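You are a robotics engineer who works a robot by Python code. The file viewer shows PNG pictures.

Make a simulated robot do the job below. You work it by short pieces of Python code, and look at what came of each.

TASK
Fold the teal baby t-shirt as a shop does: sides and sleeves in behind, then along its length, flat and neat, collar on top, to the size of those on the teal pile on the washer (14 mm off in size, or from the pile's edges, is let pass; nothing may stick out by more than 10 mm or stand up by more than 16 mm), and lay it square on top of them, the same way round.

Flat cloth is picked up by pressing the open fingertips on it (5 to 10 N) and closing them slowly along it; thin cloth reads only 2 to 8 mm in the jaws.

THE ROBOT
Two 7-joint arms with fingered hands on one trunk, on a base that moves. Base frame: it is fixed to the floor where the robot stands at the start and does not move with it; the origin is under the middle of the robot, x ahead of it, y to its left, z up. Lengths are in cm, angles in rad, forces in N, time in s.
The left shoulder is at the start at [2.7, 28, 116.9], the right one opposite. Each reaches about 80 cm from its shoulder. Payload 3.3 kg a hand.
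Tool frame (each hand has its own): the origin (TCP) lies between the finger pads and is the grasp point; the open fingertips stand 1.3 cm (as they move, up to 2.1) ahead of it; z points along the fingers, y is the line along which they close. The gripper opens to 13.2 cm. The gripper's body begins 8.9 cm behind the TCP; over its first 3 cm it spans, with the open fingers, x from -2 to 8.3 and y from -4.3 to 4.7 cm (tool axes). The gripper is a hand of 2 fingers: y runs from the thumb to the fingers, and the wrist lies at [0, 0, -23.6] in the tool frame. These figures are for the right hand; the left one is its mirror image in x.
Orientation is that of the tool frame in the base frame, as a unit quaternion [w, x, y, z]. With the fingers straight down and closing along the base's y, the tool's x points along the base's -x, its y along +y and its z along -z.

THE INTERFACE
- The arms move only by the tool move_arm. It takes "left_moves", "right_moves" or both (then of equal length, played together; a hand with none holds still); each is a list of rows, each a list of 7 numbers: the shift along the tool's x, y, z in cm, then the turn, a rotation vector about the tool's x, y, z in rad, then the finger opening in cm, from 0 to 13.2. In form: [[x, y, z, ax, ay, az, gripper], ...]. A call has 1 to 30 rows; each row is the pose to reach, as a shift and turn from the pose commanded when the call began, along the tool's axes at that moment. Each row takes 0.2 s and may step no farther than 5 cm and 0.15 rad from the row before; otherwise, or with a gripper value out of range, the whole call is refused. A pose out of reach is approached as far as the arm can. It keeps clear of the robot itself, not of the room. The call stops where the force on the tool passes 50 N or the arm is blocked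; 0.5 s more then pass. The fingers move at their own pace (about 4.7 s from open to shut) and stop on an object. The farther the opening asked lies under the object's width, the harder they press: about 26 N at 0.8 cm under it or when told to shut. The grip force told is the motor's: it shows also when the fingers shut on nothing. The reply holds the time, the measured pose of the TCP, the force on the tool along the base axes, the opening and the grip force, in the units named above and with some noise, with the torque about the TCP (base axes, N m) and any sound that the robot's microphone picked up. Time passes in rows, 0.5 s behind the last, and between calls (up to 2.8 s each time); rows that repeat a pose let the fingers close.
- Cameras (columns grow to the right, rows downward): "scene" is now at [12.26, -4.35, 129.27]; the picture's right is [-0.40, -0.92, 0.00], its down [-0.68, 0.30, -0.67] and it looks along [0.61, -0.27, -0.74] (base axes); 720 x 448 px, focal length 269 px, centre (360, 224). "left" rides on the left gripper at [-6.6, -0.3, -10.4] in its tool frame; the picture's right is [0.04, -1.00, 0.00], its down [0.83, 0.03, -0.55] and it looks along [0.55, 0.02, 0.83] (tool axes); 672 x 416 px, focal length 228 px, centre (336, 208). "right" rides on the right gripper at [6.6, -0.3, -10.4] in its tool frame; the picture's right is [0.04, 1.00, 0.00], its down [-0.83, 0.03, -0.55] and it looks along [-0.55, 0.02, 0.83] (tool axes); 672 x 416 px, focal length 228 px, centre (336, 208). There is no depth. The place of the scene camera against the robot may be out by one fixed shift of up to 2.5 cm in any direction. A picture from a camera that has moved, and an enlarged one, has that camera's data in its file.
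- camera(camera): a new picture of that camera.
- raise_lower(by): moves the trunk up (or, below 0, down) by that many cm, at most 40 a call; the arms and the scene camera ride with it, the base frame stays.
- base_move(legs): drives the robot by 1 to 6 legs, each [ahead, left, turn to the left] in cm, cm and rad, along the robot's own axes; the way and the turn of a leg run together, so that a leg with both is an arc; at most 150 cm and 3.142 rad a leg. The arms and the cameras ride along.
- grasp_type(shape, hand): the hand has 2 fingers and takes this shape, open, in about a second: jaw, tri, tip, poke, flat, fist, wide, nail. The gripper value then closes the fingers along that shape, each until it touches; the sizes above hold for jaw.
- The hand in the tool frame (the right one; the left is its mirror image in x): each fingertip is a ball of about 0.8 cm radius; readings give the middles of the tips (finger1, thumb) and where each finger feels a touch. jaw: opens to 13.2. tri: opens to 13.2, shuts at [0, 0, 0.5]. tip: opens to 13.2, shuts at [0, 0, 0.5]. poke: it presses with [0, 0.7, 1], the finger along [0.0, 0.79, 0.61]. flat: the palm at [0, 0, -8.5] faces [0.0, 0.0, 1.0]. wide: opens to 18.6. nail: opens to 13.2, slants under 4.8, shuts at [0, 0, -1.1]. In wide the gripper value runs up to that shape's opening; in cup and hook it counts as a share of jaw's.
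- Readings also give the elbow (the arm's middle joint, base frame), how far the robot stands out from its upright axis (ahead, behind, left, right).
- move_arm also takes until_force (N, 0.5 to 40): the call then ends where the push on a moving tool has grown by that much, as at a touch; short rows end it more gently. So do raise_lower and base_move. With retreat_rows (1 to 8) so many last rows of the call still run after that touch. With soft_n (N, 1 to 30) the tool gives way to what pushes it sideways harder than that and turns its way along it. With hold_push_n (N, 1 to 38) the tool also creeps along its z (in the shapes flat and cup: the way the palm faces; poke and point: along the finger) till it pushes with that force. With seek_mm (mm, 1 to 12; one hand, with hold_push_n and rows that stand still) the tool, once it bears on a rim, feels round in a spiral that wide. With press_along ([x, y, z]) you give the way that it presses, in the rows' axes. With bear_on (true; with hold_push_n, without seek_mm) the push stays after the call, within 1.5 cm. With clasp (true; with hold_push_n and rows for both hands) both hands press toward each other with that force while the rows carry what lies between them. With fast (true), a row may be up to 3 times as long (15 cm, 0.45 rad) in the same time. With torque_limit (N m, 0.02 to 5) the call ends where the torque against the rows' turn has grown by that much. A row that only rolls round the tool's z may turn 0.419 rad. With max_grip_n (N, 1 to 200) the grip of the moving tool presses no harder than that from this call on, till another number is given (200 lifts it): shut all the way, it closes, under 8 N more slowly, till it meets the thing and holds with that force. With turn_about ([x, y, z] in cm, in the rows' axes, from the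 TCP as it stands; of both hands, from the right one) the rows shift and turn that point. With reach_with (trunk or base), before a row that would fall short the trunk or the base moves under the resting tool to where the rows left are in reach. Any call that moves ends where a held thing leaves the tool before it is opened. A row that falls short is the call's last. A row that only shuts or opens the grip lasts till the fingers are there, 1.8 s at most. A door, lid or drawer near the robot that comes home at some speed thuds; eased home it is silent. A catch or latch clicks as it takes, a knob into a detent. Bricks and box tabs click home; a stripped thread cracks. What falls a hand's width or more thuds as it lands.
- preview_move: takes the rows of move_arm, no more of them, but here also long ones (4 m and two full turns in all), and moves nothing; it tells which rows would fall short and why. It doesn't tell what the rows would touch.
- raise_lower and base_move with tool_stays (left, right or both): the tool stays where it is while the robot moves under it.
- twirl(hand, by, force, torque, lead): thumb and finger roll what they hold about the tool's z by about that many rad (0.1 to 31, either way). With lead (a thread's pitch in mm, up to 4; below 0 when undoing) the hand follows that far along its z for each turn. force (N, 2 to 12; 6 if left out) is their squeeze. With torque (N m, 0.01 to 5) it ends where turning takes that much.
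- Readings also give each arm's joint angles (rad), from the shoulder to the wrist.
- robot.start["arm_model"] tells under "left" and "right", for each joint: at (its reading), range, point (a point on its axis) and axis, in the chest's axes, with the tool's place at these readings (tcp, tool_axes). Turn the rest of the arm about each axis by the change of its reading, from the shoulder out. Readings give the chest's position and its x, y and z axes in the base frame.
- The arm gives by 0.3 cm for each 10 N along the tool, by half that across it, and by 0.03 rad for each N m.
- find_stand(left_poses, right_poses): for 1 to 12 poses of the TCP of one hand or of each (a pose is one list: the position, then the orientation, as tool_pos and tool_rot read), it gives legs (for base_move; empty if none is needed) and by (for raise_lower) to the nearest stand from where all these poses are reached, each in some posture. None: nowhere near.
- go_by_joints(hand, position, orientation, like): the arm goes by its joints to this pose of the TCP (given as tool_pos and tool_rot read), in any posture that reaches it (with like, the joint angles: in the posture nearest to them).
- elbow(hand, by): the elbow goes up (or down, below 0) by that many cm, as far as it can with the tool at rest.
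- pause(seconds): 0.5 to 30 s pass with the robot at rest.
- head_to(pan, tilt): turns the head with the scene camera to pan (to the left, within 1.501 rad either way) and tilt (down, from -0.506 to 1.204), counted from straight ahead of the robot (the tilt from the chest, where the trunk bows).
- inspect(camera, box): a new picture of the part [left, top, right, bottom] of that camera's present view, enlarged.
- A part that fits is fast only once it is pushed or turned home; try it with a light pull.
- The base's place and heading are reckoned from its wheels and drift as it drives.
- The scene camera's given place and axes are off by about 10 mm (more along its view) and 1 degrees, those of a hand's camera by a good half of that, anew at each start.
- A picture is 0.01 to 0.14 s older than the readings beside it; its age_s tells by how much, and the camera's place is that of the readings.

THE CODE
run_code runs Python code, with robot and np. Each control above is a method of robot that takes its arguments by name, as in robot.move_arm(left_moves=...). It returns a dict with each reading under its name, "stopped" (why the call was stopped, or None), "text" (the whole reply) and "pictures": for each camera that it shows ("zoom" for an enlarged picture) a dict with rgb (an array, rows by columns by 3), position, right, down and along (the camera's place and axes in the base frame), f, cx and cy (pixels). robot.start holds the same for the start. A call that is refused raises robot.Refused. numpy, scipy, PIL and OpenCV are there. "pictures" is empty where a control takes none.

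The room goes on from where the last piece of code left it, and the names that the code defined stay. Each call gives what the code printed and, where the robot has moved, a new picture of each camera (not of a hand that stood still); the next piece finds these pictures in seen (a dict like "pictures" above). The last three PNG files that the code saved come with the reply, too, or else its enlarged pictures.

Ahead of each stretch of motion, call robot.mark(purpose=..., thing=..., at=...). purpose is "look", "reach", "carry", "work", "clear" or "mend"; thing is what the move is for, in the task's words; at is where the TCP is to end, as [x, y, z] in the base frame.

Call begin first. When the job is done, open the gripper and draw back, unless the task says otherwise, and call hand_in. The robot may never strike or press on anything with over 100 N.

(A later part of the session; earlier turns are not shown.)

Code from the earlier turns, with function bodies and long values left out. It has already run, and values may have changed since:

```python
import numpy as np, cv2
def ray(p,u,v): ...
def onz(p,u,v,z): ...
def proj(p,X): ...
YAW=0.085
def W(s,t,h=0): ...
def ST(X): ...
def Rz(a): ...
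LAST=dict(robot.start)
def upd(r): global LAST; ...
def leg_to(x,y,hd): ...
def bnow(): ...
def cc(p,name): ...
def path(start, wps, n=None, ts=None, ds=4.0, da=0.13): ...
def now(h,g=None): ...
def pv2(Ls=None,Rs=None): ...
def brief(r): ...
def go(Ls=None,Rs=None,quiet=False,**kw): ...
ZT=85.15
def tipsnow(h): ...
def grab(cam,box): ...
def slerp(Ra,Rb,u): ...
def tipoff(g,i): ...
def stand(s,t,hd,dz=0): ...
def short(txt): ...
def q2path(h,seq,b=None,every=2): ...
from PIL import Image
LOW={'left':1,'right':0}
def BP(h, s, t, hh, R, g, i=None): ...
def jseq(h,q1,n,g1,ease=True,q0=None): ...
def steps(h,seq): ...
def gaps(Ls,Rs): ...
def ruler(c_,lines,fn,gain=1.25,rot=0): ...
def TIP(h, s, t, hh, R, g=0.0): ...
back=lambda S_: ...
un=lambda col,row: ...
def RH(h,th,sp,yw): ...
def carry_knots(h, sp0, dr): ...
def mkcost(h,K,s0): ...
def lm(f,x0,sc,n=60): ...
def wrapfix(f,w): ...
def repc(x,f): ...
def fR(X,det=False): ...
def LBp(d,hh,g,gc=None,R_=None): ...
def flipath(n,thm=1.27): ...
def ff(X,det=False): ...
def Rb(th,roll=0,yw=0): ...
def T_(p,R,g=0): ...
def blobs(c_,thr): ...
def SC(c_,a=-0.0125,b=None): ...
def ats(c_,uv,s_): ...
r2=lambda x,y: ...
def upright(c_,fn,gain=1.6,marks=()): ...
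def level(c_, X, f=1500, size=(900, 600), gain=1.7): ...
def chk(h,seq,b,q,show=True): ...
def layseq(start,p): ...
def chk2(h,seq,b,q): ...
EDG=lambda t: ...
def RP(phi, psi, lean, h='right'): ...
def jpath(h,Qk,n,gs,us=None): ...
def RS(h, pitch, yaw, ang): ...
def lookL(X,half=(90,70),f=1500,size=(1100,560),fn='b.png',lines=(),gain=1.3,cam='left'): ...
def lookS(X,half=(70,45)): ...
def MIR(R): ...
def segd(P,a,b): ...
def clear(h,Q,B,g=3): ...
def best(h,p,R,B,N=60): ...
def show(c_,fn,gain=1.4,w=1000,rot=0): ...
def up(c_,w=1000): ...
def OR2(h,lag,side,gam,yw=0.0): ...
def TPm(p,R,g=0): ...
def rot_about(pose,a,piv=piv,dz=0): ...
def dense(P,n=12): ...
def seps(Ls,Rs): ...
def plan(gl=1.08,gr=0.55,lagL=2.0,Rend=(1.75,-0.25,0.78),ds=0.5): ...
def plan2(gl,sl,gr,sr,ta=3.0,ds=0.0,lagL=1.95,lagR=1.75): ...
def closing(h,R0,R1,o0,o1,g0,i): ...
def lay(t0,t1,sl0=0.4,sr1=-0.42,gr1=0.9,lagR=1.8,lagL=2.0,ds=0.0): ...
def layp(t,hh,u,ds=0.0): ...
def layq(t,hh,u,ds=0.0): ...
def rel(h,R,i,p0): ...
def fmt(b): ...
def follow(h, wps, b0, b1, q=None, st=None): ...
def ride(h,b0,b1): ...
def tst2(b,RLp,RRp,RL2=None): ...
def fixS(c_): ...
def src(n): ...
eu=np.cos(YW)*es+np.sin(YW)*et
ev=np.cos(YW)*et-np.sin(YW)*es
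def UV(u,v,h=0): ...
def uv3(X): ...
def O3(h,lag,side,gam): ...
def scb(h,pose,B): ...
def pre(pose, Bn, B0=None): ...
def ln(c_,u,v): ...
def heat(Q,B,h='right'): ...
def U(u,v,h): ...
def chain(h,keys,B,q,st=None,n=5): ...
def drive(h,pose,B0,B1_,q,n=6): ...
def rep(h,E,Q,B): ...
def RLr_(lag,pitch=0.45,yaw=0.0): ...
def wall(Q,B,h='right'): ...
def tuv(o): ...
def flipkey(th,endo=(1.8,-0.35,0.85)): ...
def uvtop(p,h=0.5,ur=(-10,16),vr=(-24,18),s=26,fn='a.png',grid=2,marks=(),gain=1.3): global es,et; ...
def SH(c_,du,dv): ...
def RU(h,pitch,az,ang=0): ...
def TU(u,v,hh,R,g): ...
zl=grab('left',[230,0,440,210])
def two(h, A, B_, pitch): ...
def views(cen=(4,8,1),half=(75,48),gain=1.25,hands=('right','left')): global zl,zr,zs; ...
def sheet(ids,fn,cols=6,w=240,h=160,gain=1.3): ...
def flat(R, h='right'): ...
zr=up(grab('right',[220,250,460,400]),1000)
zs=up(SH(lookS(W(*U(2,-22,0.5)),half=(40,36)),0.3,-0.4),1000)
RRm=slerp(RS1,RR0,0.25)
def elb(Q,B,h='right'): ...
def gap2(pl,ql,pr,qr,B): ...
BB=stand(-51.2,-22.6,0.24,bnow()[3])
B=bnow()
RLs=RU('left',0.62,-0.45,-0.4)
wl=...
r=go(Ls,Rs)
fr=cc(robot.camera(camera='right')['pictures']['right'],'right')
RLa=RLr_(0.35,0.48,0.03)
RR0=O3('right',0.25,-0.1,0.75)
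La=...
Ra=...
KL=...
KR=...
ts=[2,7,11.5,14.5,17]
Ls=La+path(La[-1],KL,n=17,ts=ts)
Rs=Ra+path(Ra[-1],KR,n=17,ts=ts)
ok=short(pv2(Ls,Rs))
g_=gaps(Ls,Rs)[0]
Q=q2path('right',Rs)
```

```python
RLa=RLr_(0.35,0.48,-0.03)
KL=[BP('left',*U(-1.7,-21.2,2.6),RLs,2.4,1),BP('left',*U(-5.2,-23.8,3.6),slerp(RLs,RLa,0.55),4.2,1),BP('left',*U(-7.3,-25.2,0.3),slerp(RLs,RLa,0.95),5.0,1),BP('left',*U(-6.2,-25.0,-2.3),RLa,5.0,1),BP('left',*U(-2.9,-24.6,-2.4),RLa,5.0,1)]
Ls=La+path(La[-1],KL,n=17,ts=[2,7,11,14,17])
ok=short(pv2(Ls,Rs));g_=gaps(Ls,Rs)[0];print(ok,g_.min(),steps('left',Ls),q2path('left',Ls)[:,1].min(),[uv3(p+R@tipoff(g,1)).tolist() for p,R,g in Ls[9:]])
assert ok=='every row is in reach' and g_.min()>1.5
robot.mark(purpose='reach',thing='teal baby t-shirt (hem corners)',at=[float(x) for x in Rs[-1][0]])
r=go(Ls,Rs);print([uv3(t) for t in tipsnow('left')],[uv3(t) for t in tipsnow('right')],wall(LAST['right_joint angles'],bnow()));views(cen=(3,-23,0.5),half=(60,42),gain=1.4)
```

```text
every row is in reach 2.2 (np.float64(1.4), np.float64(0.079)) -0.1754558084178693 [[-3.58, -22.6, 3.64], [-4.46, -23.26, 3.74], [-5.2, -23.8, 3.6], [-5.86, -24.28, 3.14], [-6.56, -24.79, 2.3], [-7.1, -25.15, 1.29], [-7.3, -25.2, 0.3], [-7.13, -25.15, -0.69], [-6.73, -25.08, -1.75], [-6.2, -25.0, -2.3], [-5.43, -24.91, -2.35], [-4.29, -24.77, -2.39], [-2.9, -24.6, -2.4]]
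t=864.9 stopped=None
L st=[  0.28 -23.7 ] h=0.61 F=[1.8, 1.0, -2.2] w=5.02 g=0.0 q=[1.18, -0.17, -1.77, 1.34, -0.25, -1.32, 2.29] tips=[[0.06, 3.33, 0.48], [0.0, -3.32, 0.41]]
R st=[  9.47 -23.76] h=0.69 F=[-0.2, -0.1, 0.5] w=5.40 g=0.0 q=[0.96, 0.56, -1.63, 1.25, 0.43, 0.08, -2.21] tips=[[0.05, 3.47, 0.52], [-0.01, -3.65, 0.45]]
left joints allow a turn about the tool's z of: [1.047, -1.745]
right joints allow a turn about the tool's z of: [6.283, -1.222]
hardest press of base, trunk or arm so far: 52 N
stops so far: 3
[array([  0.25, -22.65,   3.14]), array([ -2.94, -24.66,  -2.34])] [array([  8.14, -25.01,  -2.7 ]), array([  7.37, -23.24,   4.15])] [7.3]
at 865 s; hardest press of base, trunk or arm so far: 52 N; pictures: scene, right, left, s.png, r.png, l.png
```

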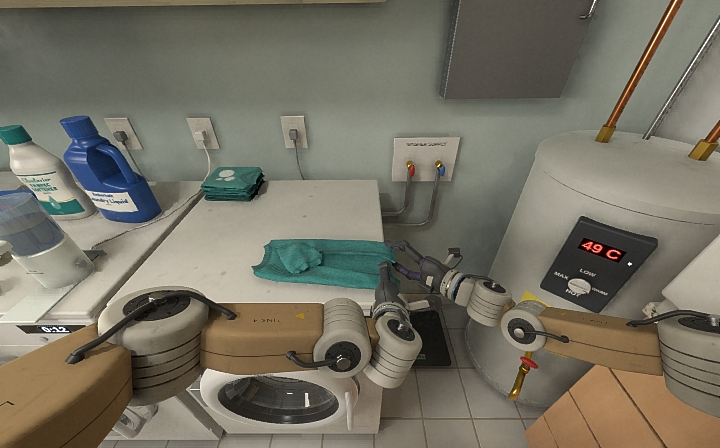

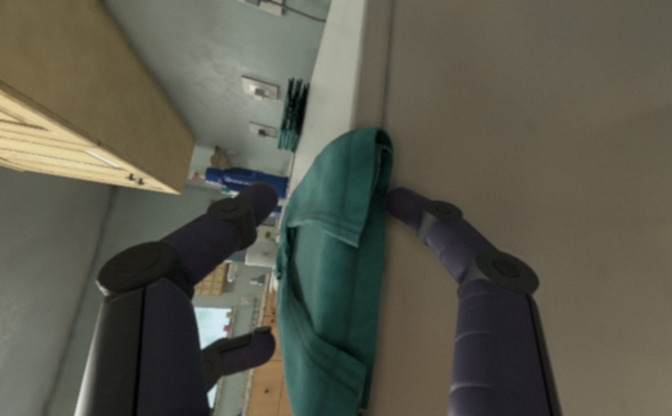

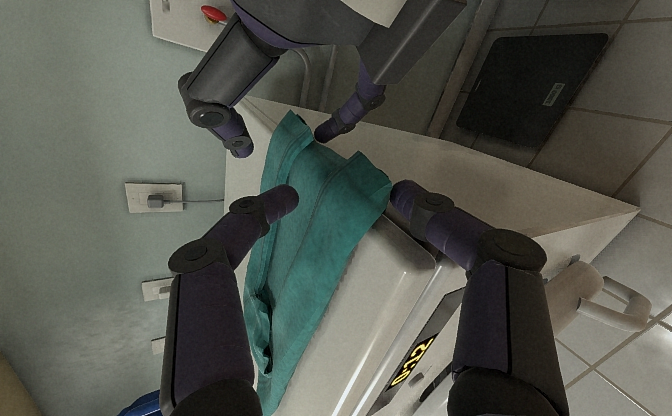

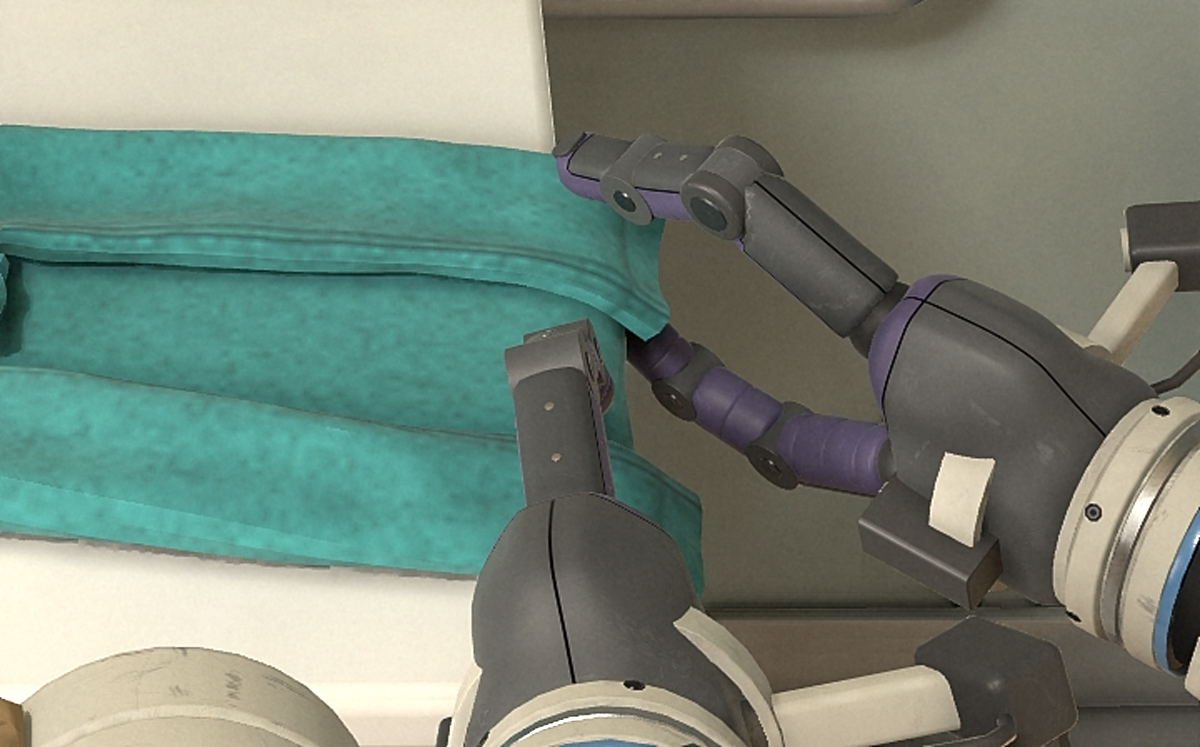

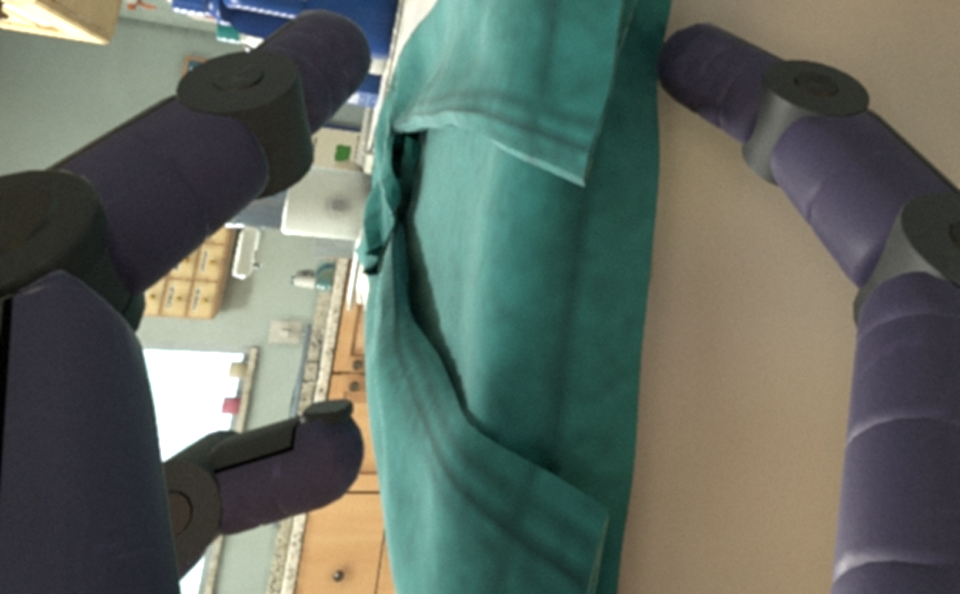

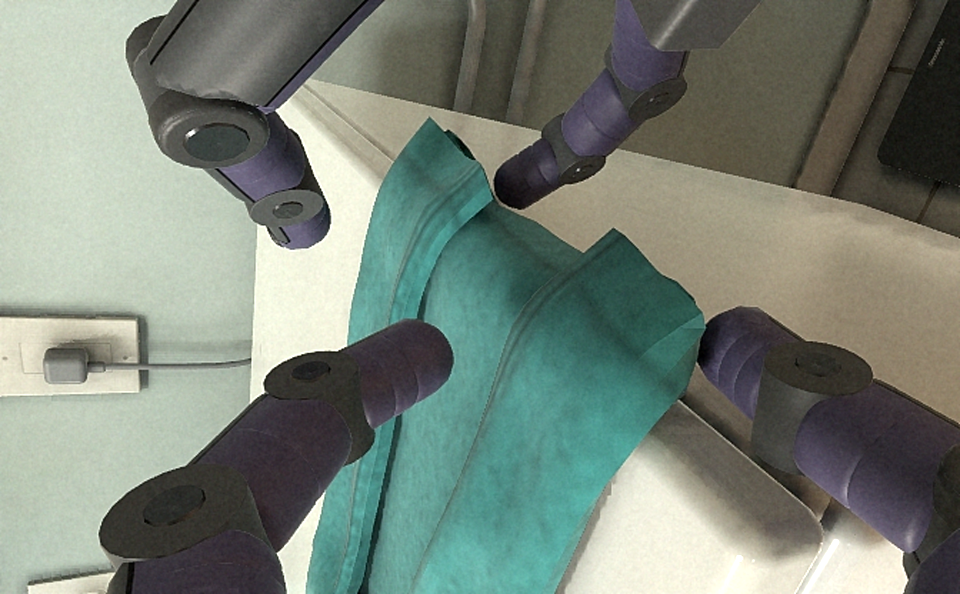

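```python
ZL=up(zl,960);ZR=up(zr,960);ZS=up(zs,1200)
def oncurve(cA,uv,cB,curve,rng=(5,40)):
    o,d=ray(cA,*uv);C=np.array(curve,float);tt=np.linspace(0,1,200);k=np.linspace(0,1,len(C));CC=np.c_[np.interp(tt,k,C[:,0]),np.interp(tt,k,C[:,1])]
    best_=None
    for l in np.arange(rng[0],rng[1],0.02):
        X=o+d*l;p=proj(cB,X);e=np.linalg.norm(CC-p,axis=1).min()
        if best_ is None or e<best_[0]: best_=(e,X)
    return uv3(best_[1]),round(best_[0],1)
edgeR=[(668,0),(659,100),(656,200),(646,330),(635,460),(620,594)]
for uv in [(497,200),(540,222),(585,252)]: print('base hem',oncurve(ZL,uv,ZR,edgeR))
print('far flap corner',tuv([(ZL,493,200),(ZR,584,184),(ZS,648,338)]))
print('near flap corner',tuv([(ZL,614,229),(ZR,608,512),(ZS,697,497)]))
zr3=up(grab('right',[320,110,440,260]),720);Image.fromarray(np.clip(zr3['rgb']*1.8,0,255).astype('u1')).save('r.png')
zl3=up(grab('left',[335,130,445,260]),800);Image.fromarray(np.clip(zl3['rgb']*2.0,0,255).astype('u1')).save('l.png')
print('top edge',[uv3(onz(ZS,*p,ZT-0.1)) for p in [(543,10),(553,140)]],[uv3(onz(ZL,*p,ZT-0.1)) for p in [(690,410),(800,515)]])
```

```text
base hem (array([  8.84, -24.22,  -2.35]), np.float64(0.5))
base hem (array([  5.68, -24.48,  -2.31]), np.float64(0.2))
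base hem (array([  3.07, -24.51,  -2.34]), np.float64(0.5))
far flap corner (array([  5.56, -24.87,  -0.57]), array([0.09, 0.16, 0.16]))
near flap corner (array([  0.61, -25.8 ,  -1.2 ]), array([0.09, 0.11, 0.14]))
top edge [array([ 19.82, -22.49,  -0.1 ]), array([ 13.46, -22.52,  -0.1 ])] [array([ -4.23, -24.18,  -0.1 ]), array([ -6.82, -24.04,  -0.1 ])]
at 865 s; hardest press of base, trunk or arm so far: 52 N; pictures: r.png, l.png
```

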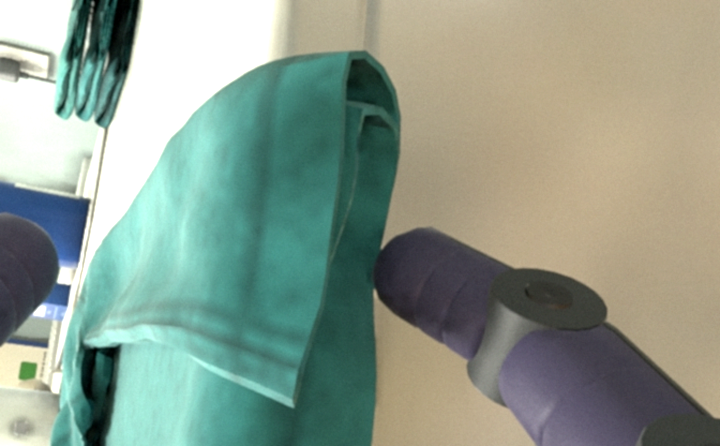

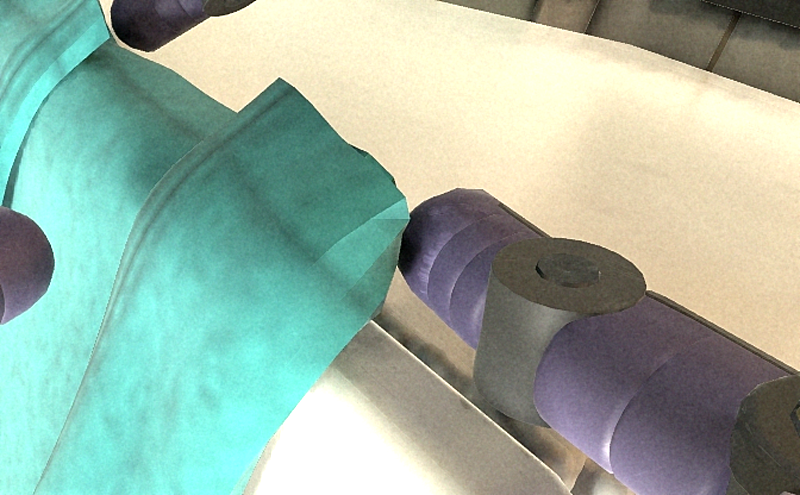

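```python
wp=[(-2.8,-24.35,-2.2,4.8,4.6),(-2.65,-24.25,-1.75,4.3,4.1),(-2.5,-24.25,-1.3,3.8,3.6),(-2.35,-24.3,-0.85,3.3,3.1),(-2.2,-24.4,-0.45,2.8,2.6),(-2.1,-24.5,-0.1,2.3,2.1),(-2.0,-24.65,0.15,1.8,1.6),(-1.95,-24.75,0.35,1.35,1.25),(-1.9,-24.8,0.5,0.9,0),(-1.85,-24.85,0.6,0.5,0),(-1.85,-24.85,0.65,0.3,0),(-1.85,-24.85,0.7,0.25,0),(-1.85,-24.85,0.7,0.25,0)]
Ls=[BP('left',*U(u_,v_,h_),RLa,ge)[:2]+(gc,) for u_,v_,h_,ge,gc in wp]
Rs=path(now('right',5.5),[BP('right',*U(8.4,-25.1,-3.6),RR0,5.5),BP('right',*U(8.9,-24.4,-3.6),RR0,5.5)],n=5)
ok=short(pv2(Ls,Rs+[Rs[-1]]*8));print(ok,gaps(Ls,Rs+[Rs[-1]]*8)[0].min());assert ok=='every row is in reach'
robot.mark(purpose='work',thing='teal baby t-shirt (pinch the hem corners)',at=[float(x) for x in Ls[-1][0]])
r=go(Ls,Rs,max_grip_n=18);print([uv3(t) for t in tipsnow('left')],np.linalg.norm(np.subtract(*tipsnow('left'))),[uv3(t) for t in tipsnow('right')]);views(cen=(3,-24,0.0),half=(60,42),gain=1.5)
```

```text
every row is in reach 2.7
t=867.7 stopped=None
L st=[  0.29 -24.54] h=1.71 F=[1.7, 1.1, -2.2] w=0.00 g=17.9 q=[1.19, -0.18, -1.75, 1.34, -0.26, -1.33, 2.27] tips=[[-0.03, 0.88, 0.69], [0.04, -0.9, 0.59]]
R st=[ 10.25 -23.07] h=-0.19 F=[-0.5, -0.1, 0.5] w=5.40 g=0.0 q=[0.95, 0.5, -1.62, 1.15, 0.42, 0.14, -2.2] tips=[[0.05, 3.47, 0.52], [-0.01, -3.65, 0.45]]
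left joints allow a turn about the tool's z of: [1.047, -1.745]
right joints allow a turn about the tool's z of: [6.283, -1.396]
hardest press of base, trunk or arm so far: 52 N
stops so far: 3
[array([ -0.77, -24.32,   2.14]), array([ -1.7 , -24.76,   0.68])] 1.7841804841439046 [array([  8.98, -24.36,  -3.59]), array([  8.2 , -22.63,   3.28])]
at 868 s; hardest press of base, trunk or arm so far: 52 N; pictures: scene, right, left, s.png, r.png, l.png
```

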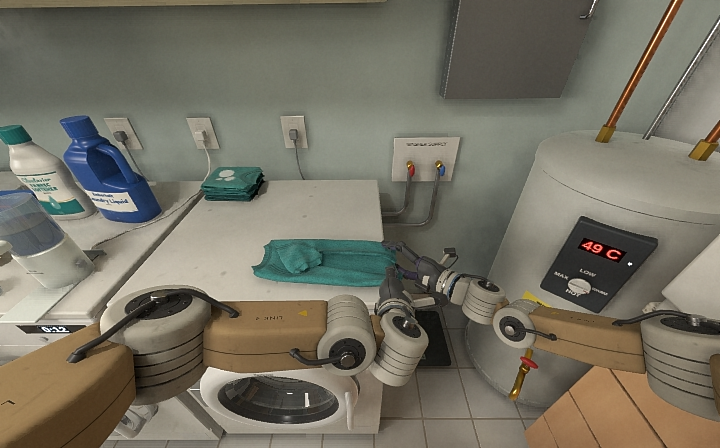

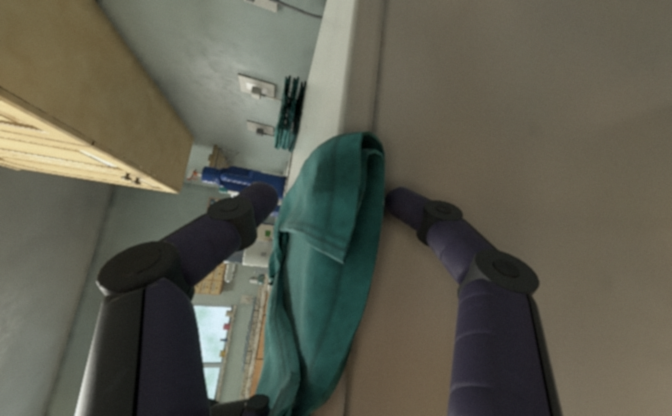

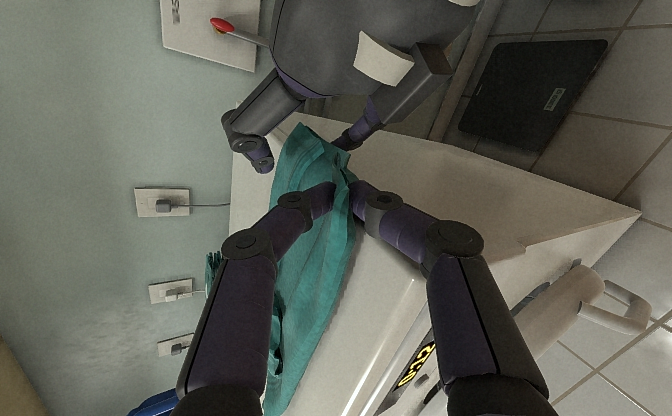

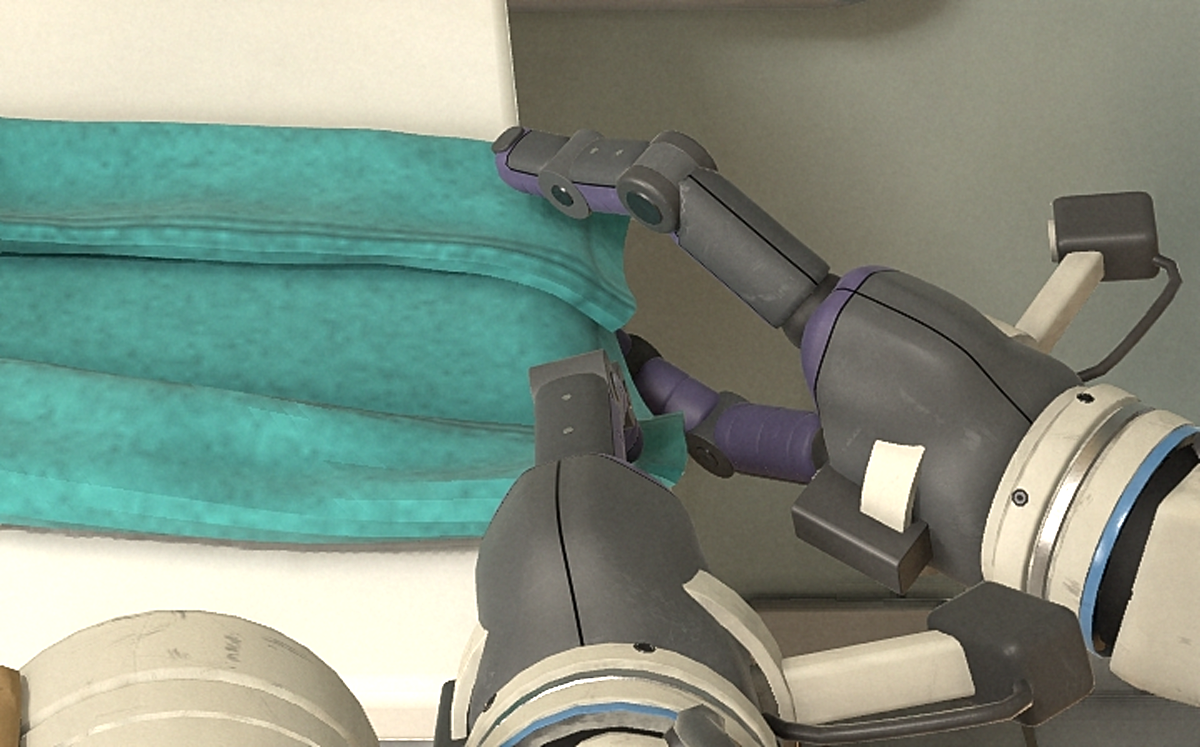

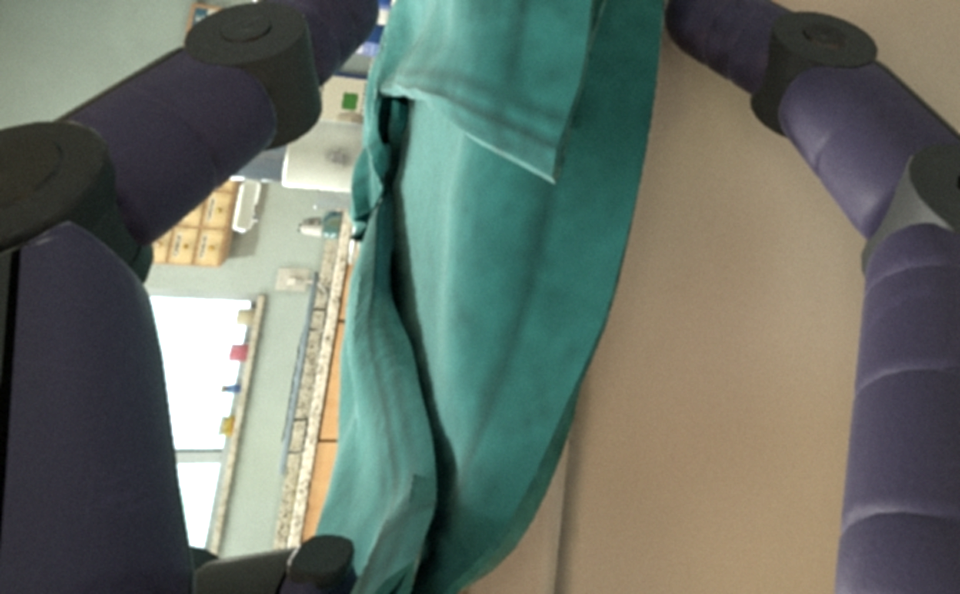

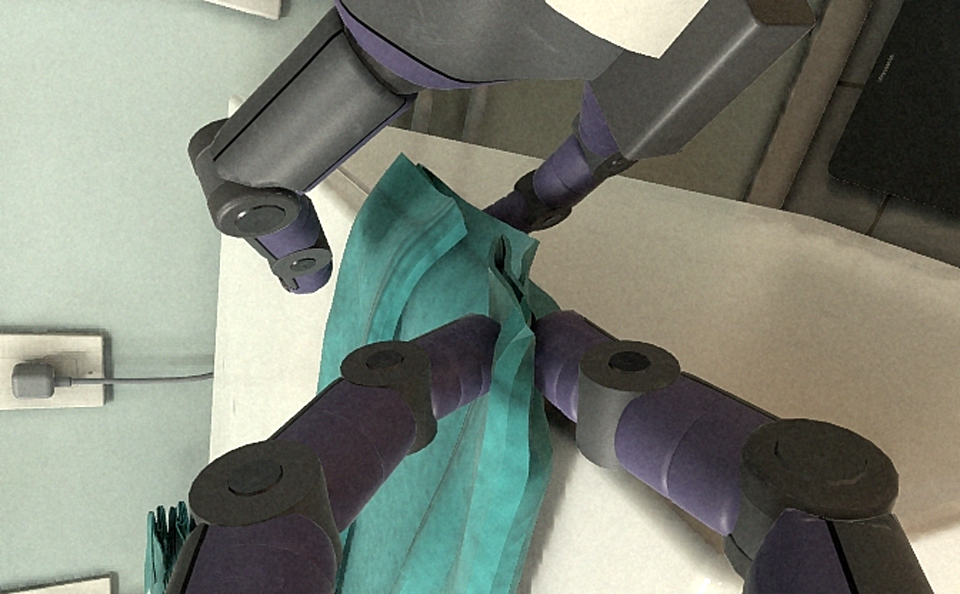

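```python
wp=[(9.1,-24.05,-3.55,5.5,5.5),(9.1,-23.95,-3.1,5.3,5.2),(9.0,-23.95,-2.6,5.0,4.8),(8.9,-23.95,-2.1,4.6,4.4),(8.8,-24.0,-1.6,4.1,3.9),(8.7,-24.05,-1.1,3.6,3.4),(8.6,-24.15,-0.6,3.1,2.9),(8.5,-24.3,-0.2,2.6,2.4),(8.4,-24.45,0.1,2.1,1.9),(8.35,-24.6,0.3,1.65,1.45)]
Rs=[BP('right',*U(u_,v_,h_),RR0,ge)[:2]+(gc,) for u_,v_,h_,ge,gc in wp]
ok=short(pv2(None,Rs));print(ok,gaps([now('left',0)]*len(Rs),Rs)[0].min());assert ok=='every row is in reach'
r=go(None,Rs,max_grip_n=18);print([uv3(t) for t in tipsnow('right')]);views(cen=(7,-24,0.5),half=(45,32),gain=1.5)
```

```text
every row is in reach 2.4
t=870.2 stopped=None
L st=[  0.29 -24.54] h=1.72 F=[1.9, 1.1, -2.0] w=0.00 g=18.2 q=[1.19, -0.18, -1.75, 1.34, -0.26, -1.33, 2.27] tips=[[-0.03, 0.88, 0.69], [0.04, -0.9, 0.59]]
R st=[  9.89 -23.78] h=1.91 F=[-0.3, 0.5, 0.6] w=1.31 g=5.6 q=[0.98, 0.57, -1.63, 1.27, 0.4, 0.09, -2.2] tips=[[-0.04, 0.66, 0.18], [0.0, -1.11, 0.25]]
right joints allow a turn about the tool's z of: [6.283, -1.396]
hardest press of base, trunk or arm so far: 52 N
stops so far: 3
[array([  8.  , -24.54,   1.24]), array([  7.89, -24.08,   2.95])]
at 870 s; hardest press of base, trunk or arm so far: 52 N; pictures: scene, right, s.png, r.png, l.png
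```

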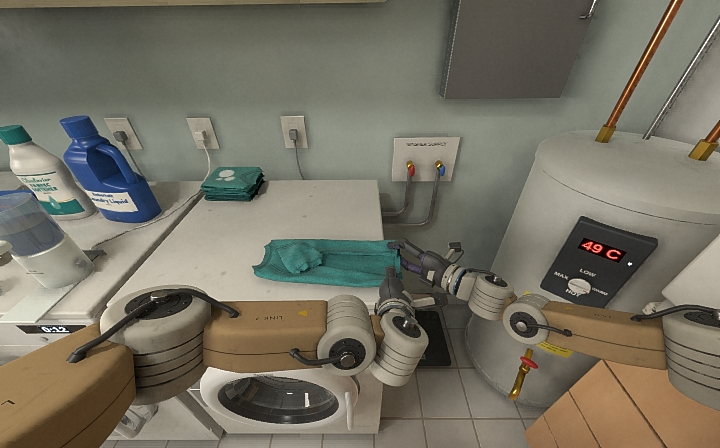

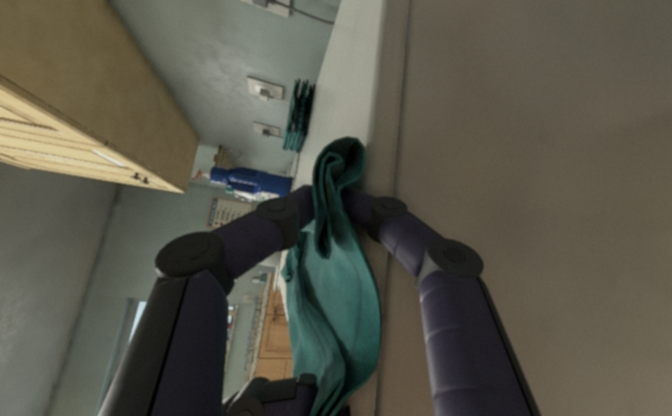

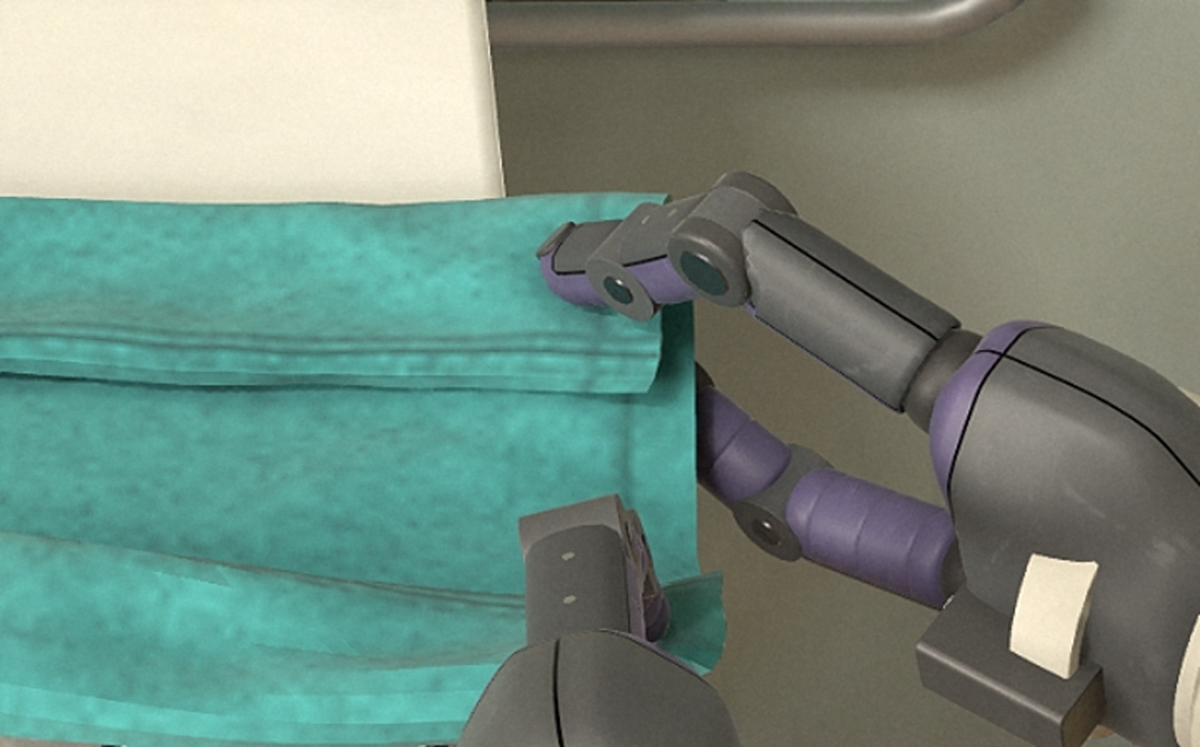

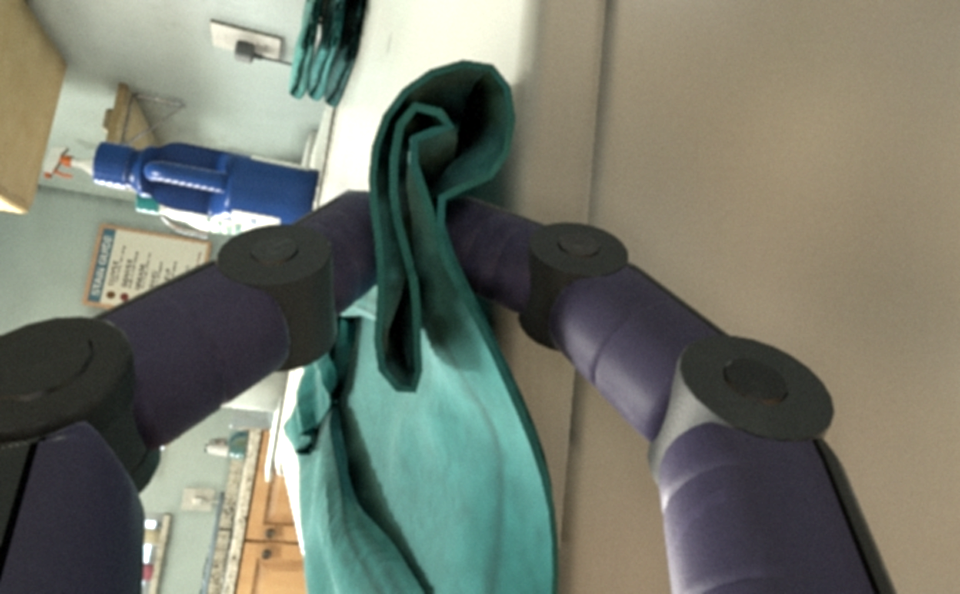

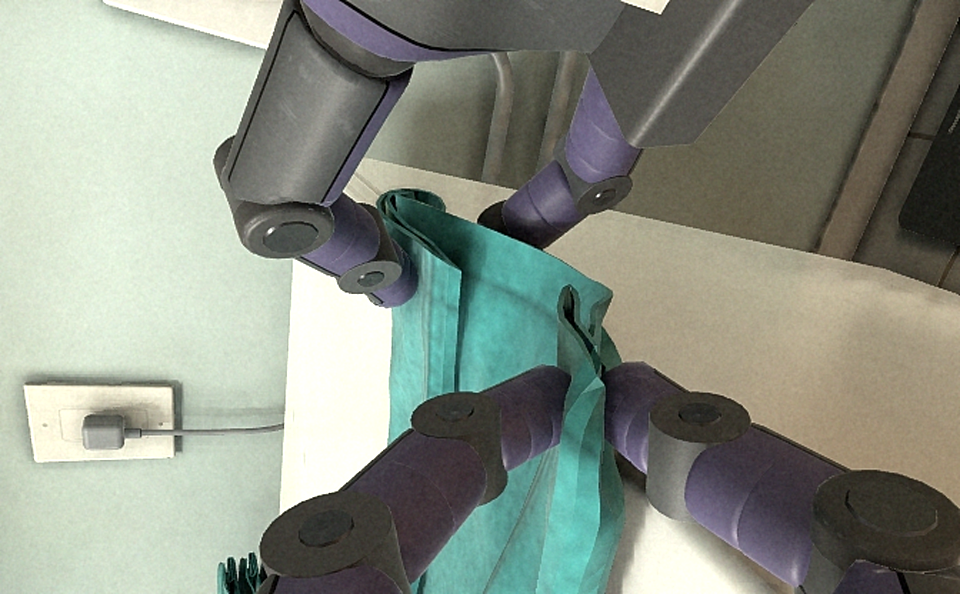

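```python
zs=SH(lookS(W(*U(4,-8,1)),half=(85,50)),0.3,-0.4);ZS=up(zs,1400)
ruler(ZS,[[X] for X in tipsnow('right')+tipsnow('left')],'s.png',1.3)
uvtop(zs,h=0.6,ur=(-7,16),vr=(-28,12),s=32,fn='a.png',grid=2)
```

```text
at 870 s; hardest press of base, trunk or arm so far: 52 N; pictures: s.png, a.png
```

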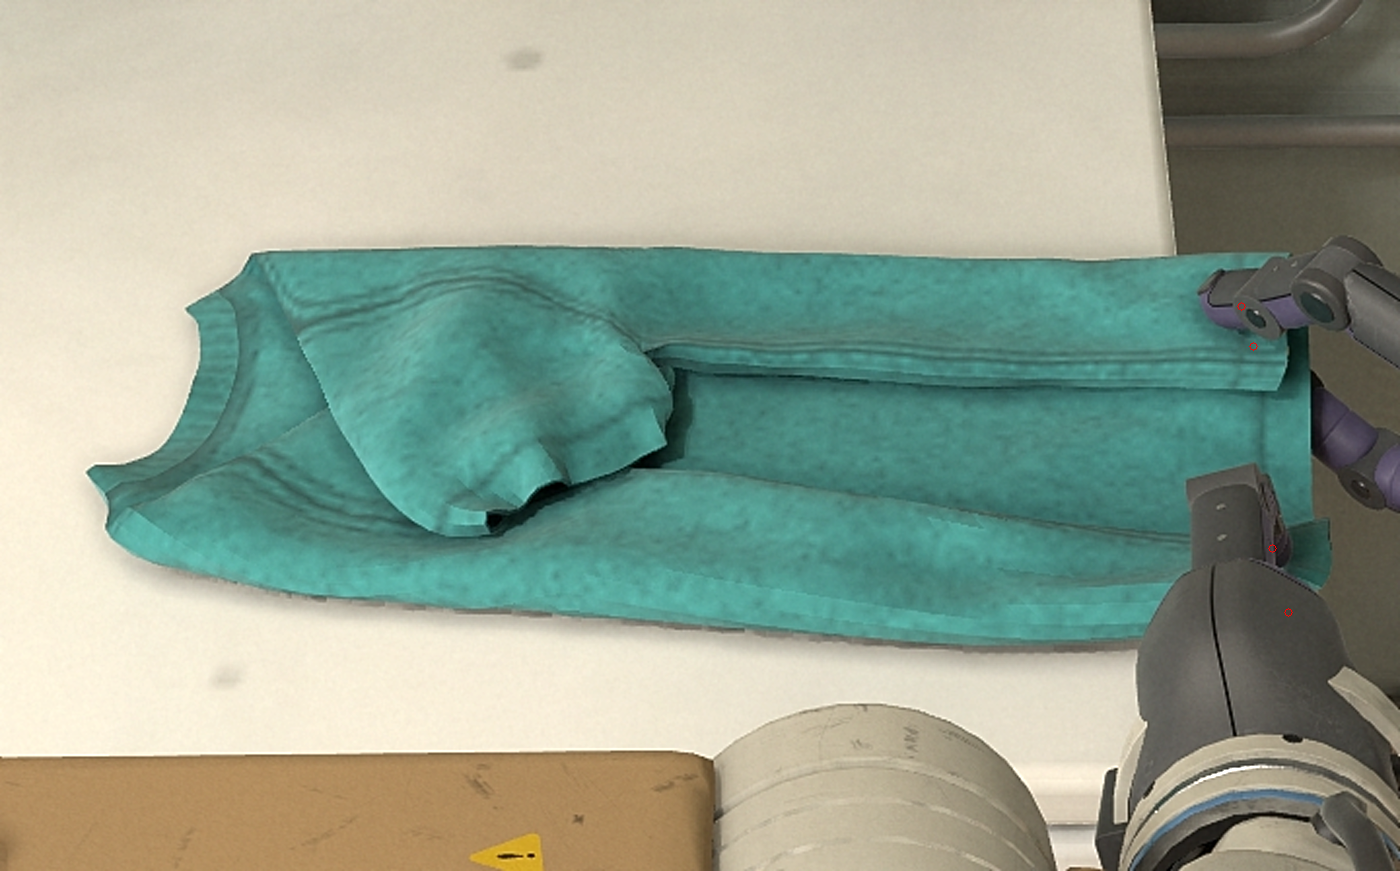

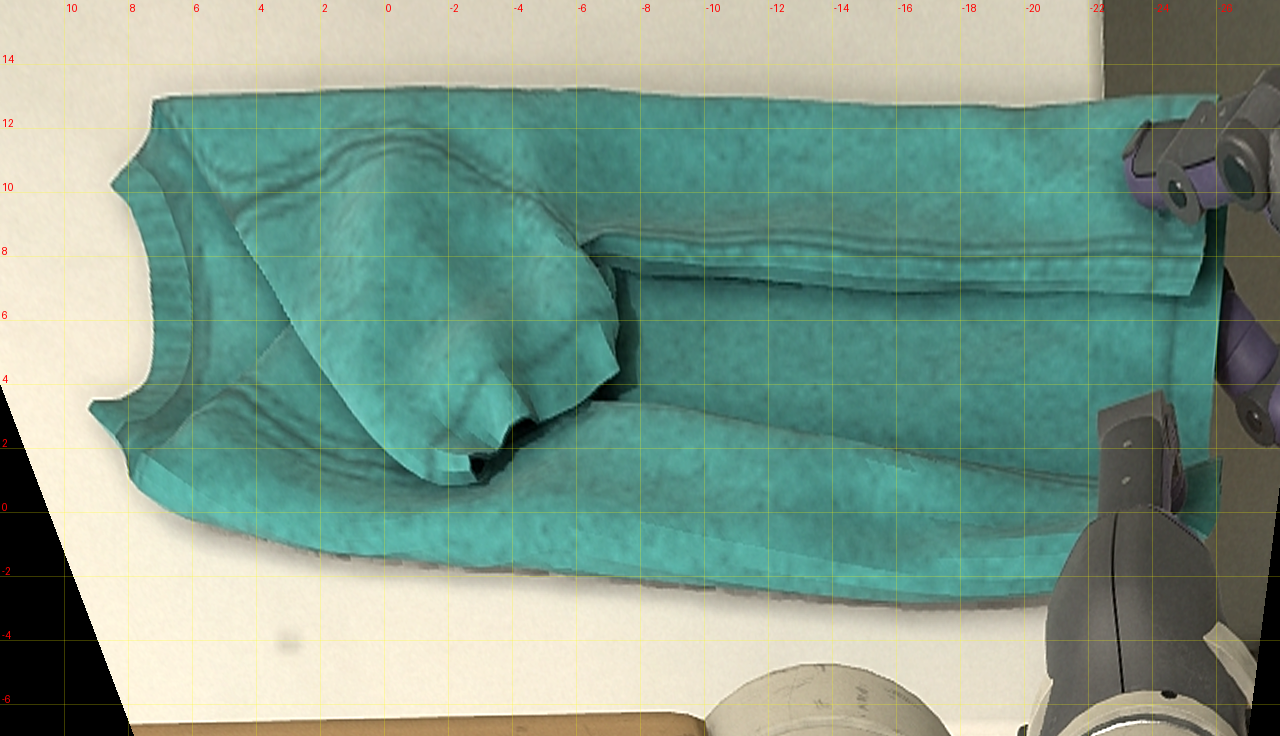

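```python
B=bnow();qL=np.array(LAST['left_joint angles']);qR=np.array(LAST['right_joint angles'])
def mid(h): return uv3(np.mean(tipsnow(h),0))
print(mid('left'),mid('right'),YAW,np.arctan2(eu[1],eu[0]))
XS=[0,0.25,0.5,0.75,1]
def hemkey(a,endo=(1.75,-0.45,0.8),dv=0.0,du=0.0):
    th=a*np.pi;v=-9.6-14.85*np.cos(th)+dv*a;hh=1.8+1.3*a+10.0*max(0,np.sin(th))**0.9
    uL=-1.24+(2.1+du)*(1-np.cos(th))/2
    lagL=np.interp(a,XS,[0.35,0.8,1.4,2.1,2.6]);yw=np.interp(a,XS,[-0.03,-0.08,-0.12,-0.05,0])
    o=[np.interp(a,[0,0.25,0.5,1],x+[e]) for x,e in zip(([0.25,0.7,1.0],[-0.1,-0.05,-0.05],[0.75,0.62,0.58]),endo)]
    sk=0.28*a
    return TIP('left',*U(uL,v+sk-0.1*(1-a),hh-0.3*(1-a)),RLr_(lagL,0.47,yw)),TIP('right',*U(uL+9.3,v-sk+0.1*(1-a),hh+0.3*(1-a)),O3('right',*o))
A=np.linspace(0,1,25)[1:];KK=[hemkey(a) for a in A]
for j,(h,q) in enumerate((('left',qL),('right',qR))):
    E,Q=chain(h,[k[j] for k in KK],B,q,now(h),n=1);print(h,E.round(1),Q[:,1].round(2),clear(h,Q,B)[2].round(0))
# riding with the base between a0 and a1
for a0,a1 in ((0.36,0.64),(0.4,0.62)):
  for dth in (0,0.15):
    k0=hemkey(a0);k1=hemkey(a1);d=(k1[0][0]+k1[1][0]-k0[0][0]-k0[1][0])/2;d[2]=0
    m0=(k0[0][0]+k0[1][0])/2;o0=np.array([B[0],B[1],0]);o1=m0+d-Rz(dth)@(m0-o0);B1_=(o1[0],o1[1],B[2]+dth,B[3]);o=[]
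    for j,(h,q) in enumerate((('left',qL),('right',qR))):
        E,Q=chain(h,[hemkey(a)[j] for a in np.linspace(0,a0,8)[1:]],B,q,now(h),n=1)
        E2,Q2=chain(h,[hemkey(a)[j] for a in np.linspace(a1-0.1,1,12)],B1_,Q[-1],None,n=2);o.append(rep(h,E2,Q2,B1_))
    print(a0,a1,dth,ST(o1).round(1),o)
```

```text
[ -1.24 -24.54   1.42] [  7.94 -24.31   2.1 ] 0.085 0.17
left [0. 0. 0. 0. 0. 0. 0. 0. 0. 0. 0. 0. 0. 0. 0. 0. 0. 0. 0. 0. 0. 0. 0. 0.] [-0.17 -0.14 -0.1  -0.06 -0.02  0.03  0.08  0.13  0.18  0.23  0.26  0.29
  0.3   0.31  0.31  0.3   0.28  0.26  0.24  0.22  0.2   0.19  0.17  0.15] [4. 4. 5. 6. 6. 7. 7. 8. 8. 9. 9. 9. 9. 9. 9. 8. 8. 7. 7. 6. 6. 6. 5. 5.]
right [ 0.   0.   0.   0.   0.   0.   0.   0.   0.   0.   0.   0.   0.   0.
  0.6  2.4  4.2  5.9  7.4  8.8 10.  11.  11.8 12.5] [ 0.61  0.64  0.64  0.62  0.59  0.53  0.47  0.39  0.31  0.22  0.11 -0.
 -0.12 -0.25 -0.32 -0.32 -0.32 -0.32 -0.32 -0.32 -0.32 -0.32 -0.32 -0.32] [13. 14. 14. 14. 14. 14. 13. 12. 11. 10.  9.  7.  5.  3.  3.  3.  3.  2.
  2.  2.  2.  2.  2.  2.]
0.36 0.64 0 [-51.6 -10. ] ['l e0.0 q2 0.02 db 6.4', 'r e0.7 q2 -0.32 db 2.4 heat 31.9']
0.36 0.64 0.15 [-49.9 -18.3] ['l e0.0 q2 0.10 db 5.6', 'r e2.3 q2 -0.32 db 2.3 heat 26.4']
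0.4 0.62 0 [-51.6 -12.6] ['l e0.0 q2 0.08 db 7.1', 'r e3.0 q2 -0.32 db 2.3 heat 30.9']
0.4 0.62 0.15 [-49.6 -20.9] ['l e0.0 q2 0.13 db 4.5', 'r e4.6 q2 -0.32 db 2.3 heat 25.3']
at 870 s; hardest press of base, trunk or arm so far: 52 N; pictures: none, as the robot has not moved
```

```python
def hemkey(uL,v,hh,a,endo=(1.75,-0.45,0.8),sk=None,sep=9.3):
    lagL=np.interp(a,XS,[0.35,0.8,1.4,2.1,2.6]);yw=np.interp(a,XS,[-0.03,-0.08,-0.12,-0.05,0])
    o=[np.interp(a,[0,0.25,0.5,1],x+[e]) for x,e in zip(([0.25,0.7,1.0],[-0.1,-0.05,-0.05],[0.75,0.62,0.58]),endo)]
    sk=0.28*a if sk is None else sk
    return TIP('left',*U(uL,v+sk,hh),RLr_(lagL,0.47,yw)),TIP('right',*U(uL+sep,v-sk,hh),O3('right',*o))
K1=[hemkey(-1.24,-24.2,3.2,0.04,sk=-0.08),hemkey(-1.1,-22.0,7.4,0.24),hemkey(-0.8,-17.8,10.8,0.48)]
n=11;ts=[2,6.3,11]
Ls=path(now('left',0),[k[0] for k in K1],n=n,ts=ts);Rs=path(now('right',0),[k[1] for k in K1],n=n,ts=ts)
Ls=[Ls[0]]+Ls;Rs=[now('right',0)]+Rs
Ls[0]=now('left',0)
d=1.2*eu+16*ev;B1_=(B[0]+d[0],B[1]+d[1],B[2],B[3]);K2=[hemkey(0.6,2.3,8.4,0.72),hemkey(0.8,4.4,5.4,0.9),hemkey(0.85,5.2,3.4,1.0)]
for j,(h,S_) in enumerate((('left',Ls),('right',Rs))):
    Q=q2path(h,S_);E2,Q2=chain(h,[k[j] for k in K2],B1_,Q[-1],(S_[-1][0]+d,S_[-1][1],0),n=4);print(rep(h,E2,Q2,B1_))
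ok=short(pv2(Ls,Rs));print(ok,steps('left',Ls),gaps(Ls,Rs)[0],wall(q2path('right',Rs),B).min())
assert ok=='every row is in reach'
robot.mark(purpose='work',thing='teal baby t-shirt (fold it along its length)',at=[float(x) for x in K2[-1][1][0]])
r=go(Ls,Rs,max_grip_n=18);print(mid('left'),mid('right'),[np.linalg.norm(np.subtract(*tipsnow(h))).round(2) for h in ('left','right')]);views(cen=(4,-9,4),half=(80,55),gain=1.4)
```

```text
l e0.0 q2 0.14 db 6.2
r e0.0 q2 -0.26 db 3.5 heat 36.4
every row is in reach (np.float64(1.24), np.float64(0.118)) [3.6 3.7 3.7 3.9 4.2 4.2 4.2 4.2 4.2 4.2 4.3 4.4] 5.599999999999994
t=873.7 stopped=None
L st=[  0.19 -17.55] h=11.12 F=[2.3, 1.3, -2.5] w=0.00 g=18.1 q=[1.03, 0.12, -1.34, 1.81, 0.03, -1.42, 2.52] tips=[[-0.03, 0.88, 0.69], [0.04, -0.9, 0.59]]
R st=[  9.94 -17.47] h=10.84 F=[-0.1, -0.1, 0.9] w=0.57 g=18.3 q=[1.7, 0.32, -1.74, 1.35, -0.68, -0.2, -1.93] tips=[[0.01, 0.65, 0.36], [0.03, -0.98, 0.42]]
left joints allow a turn about the tool's z of: [4.887, -1.745]
right joints allow a turn about the tool's z of: [6.283, -1.571]
hardest press of base, trunk or arm so far: 52 N
stops so far: 3
[ -0.75 -17.63  10.82] [  8.65 -17.93  10.68] [np.float64(1.78), np.float64(1.63)]
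at 874 s; hardest press of base, trunk or arm so far: 52 N; pictures: scene, right, left, s.png, r.png, l.png
```

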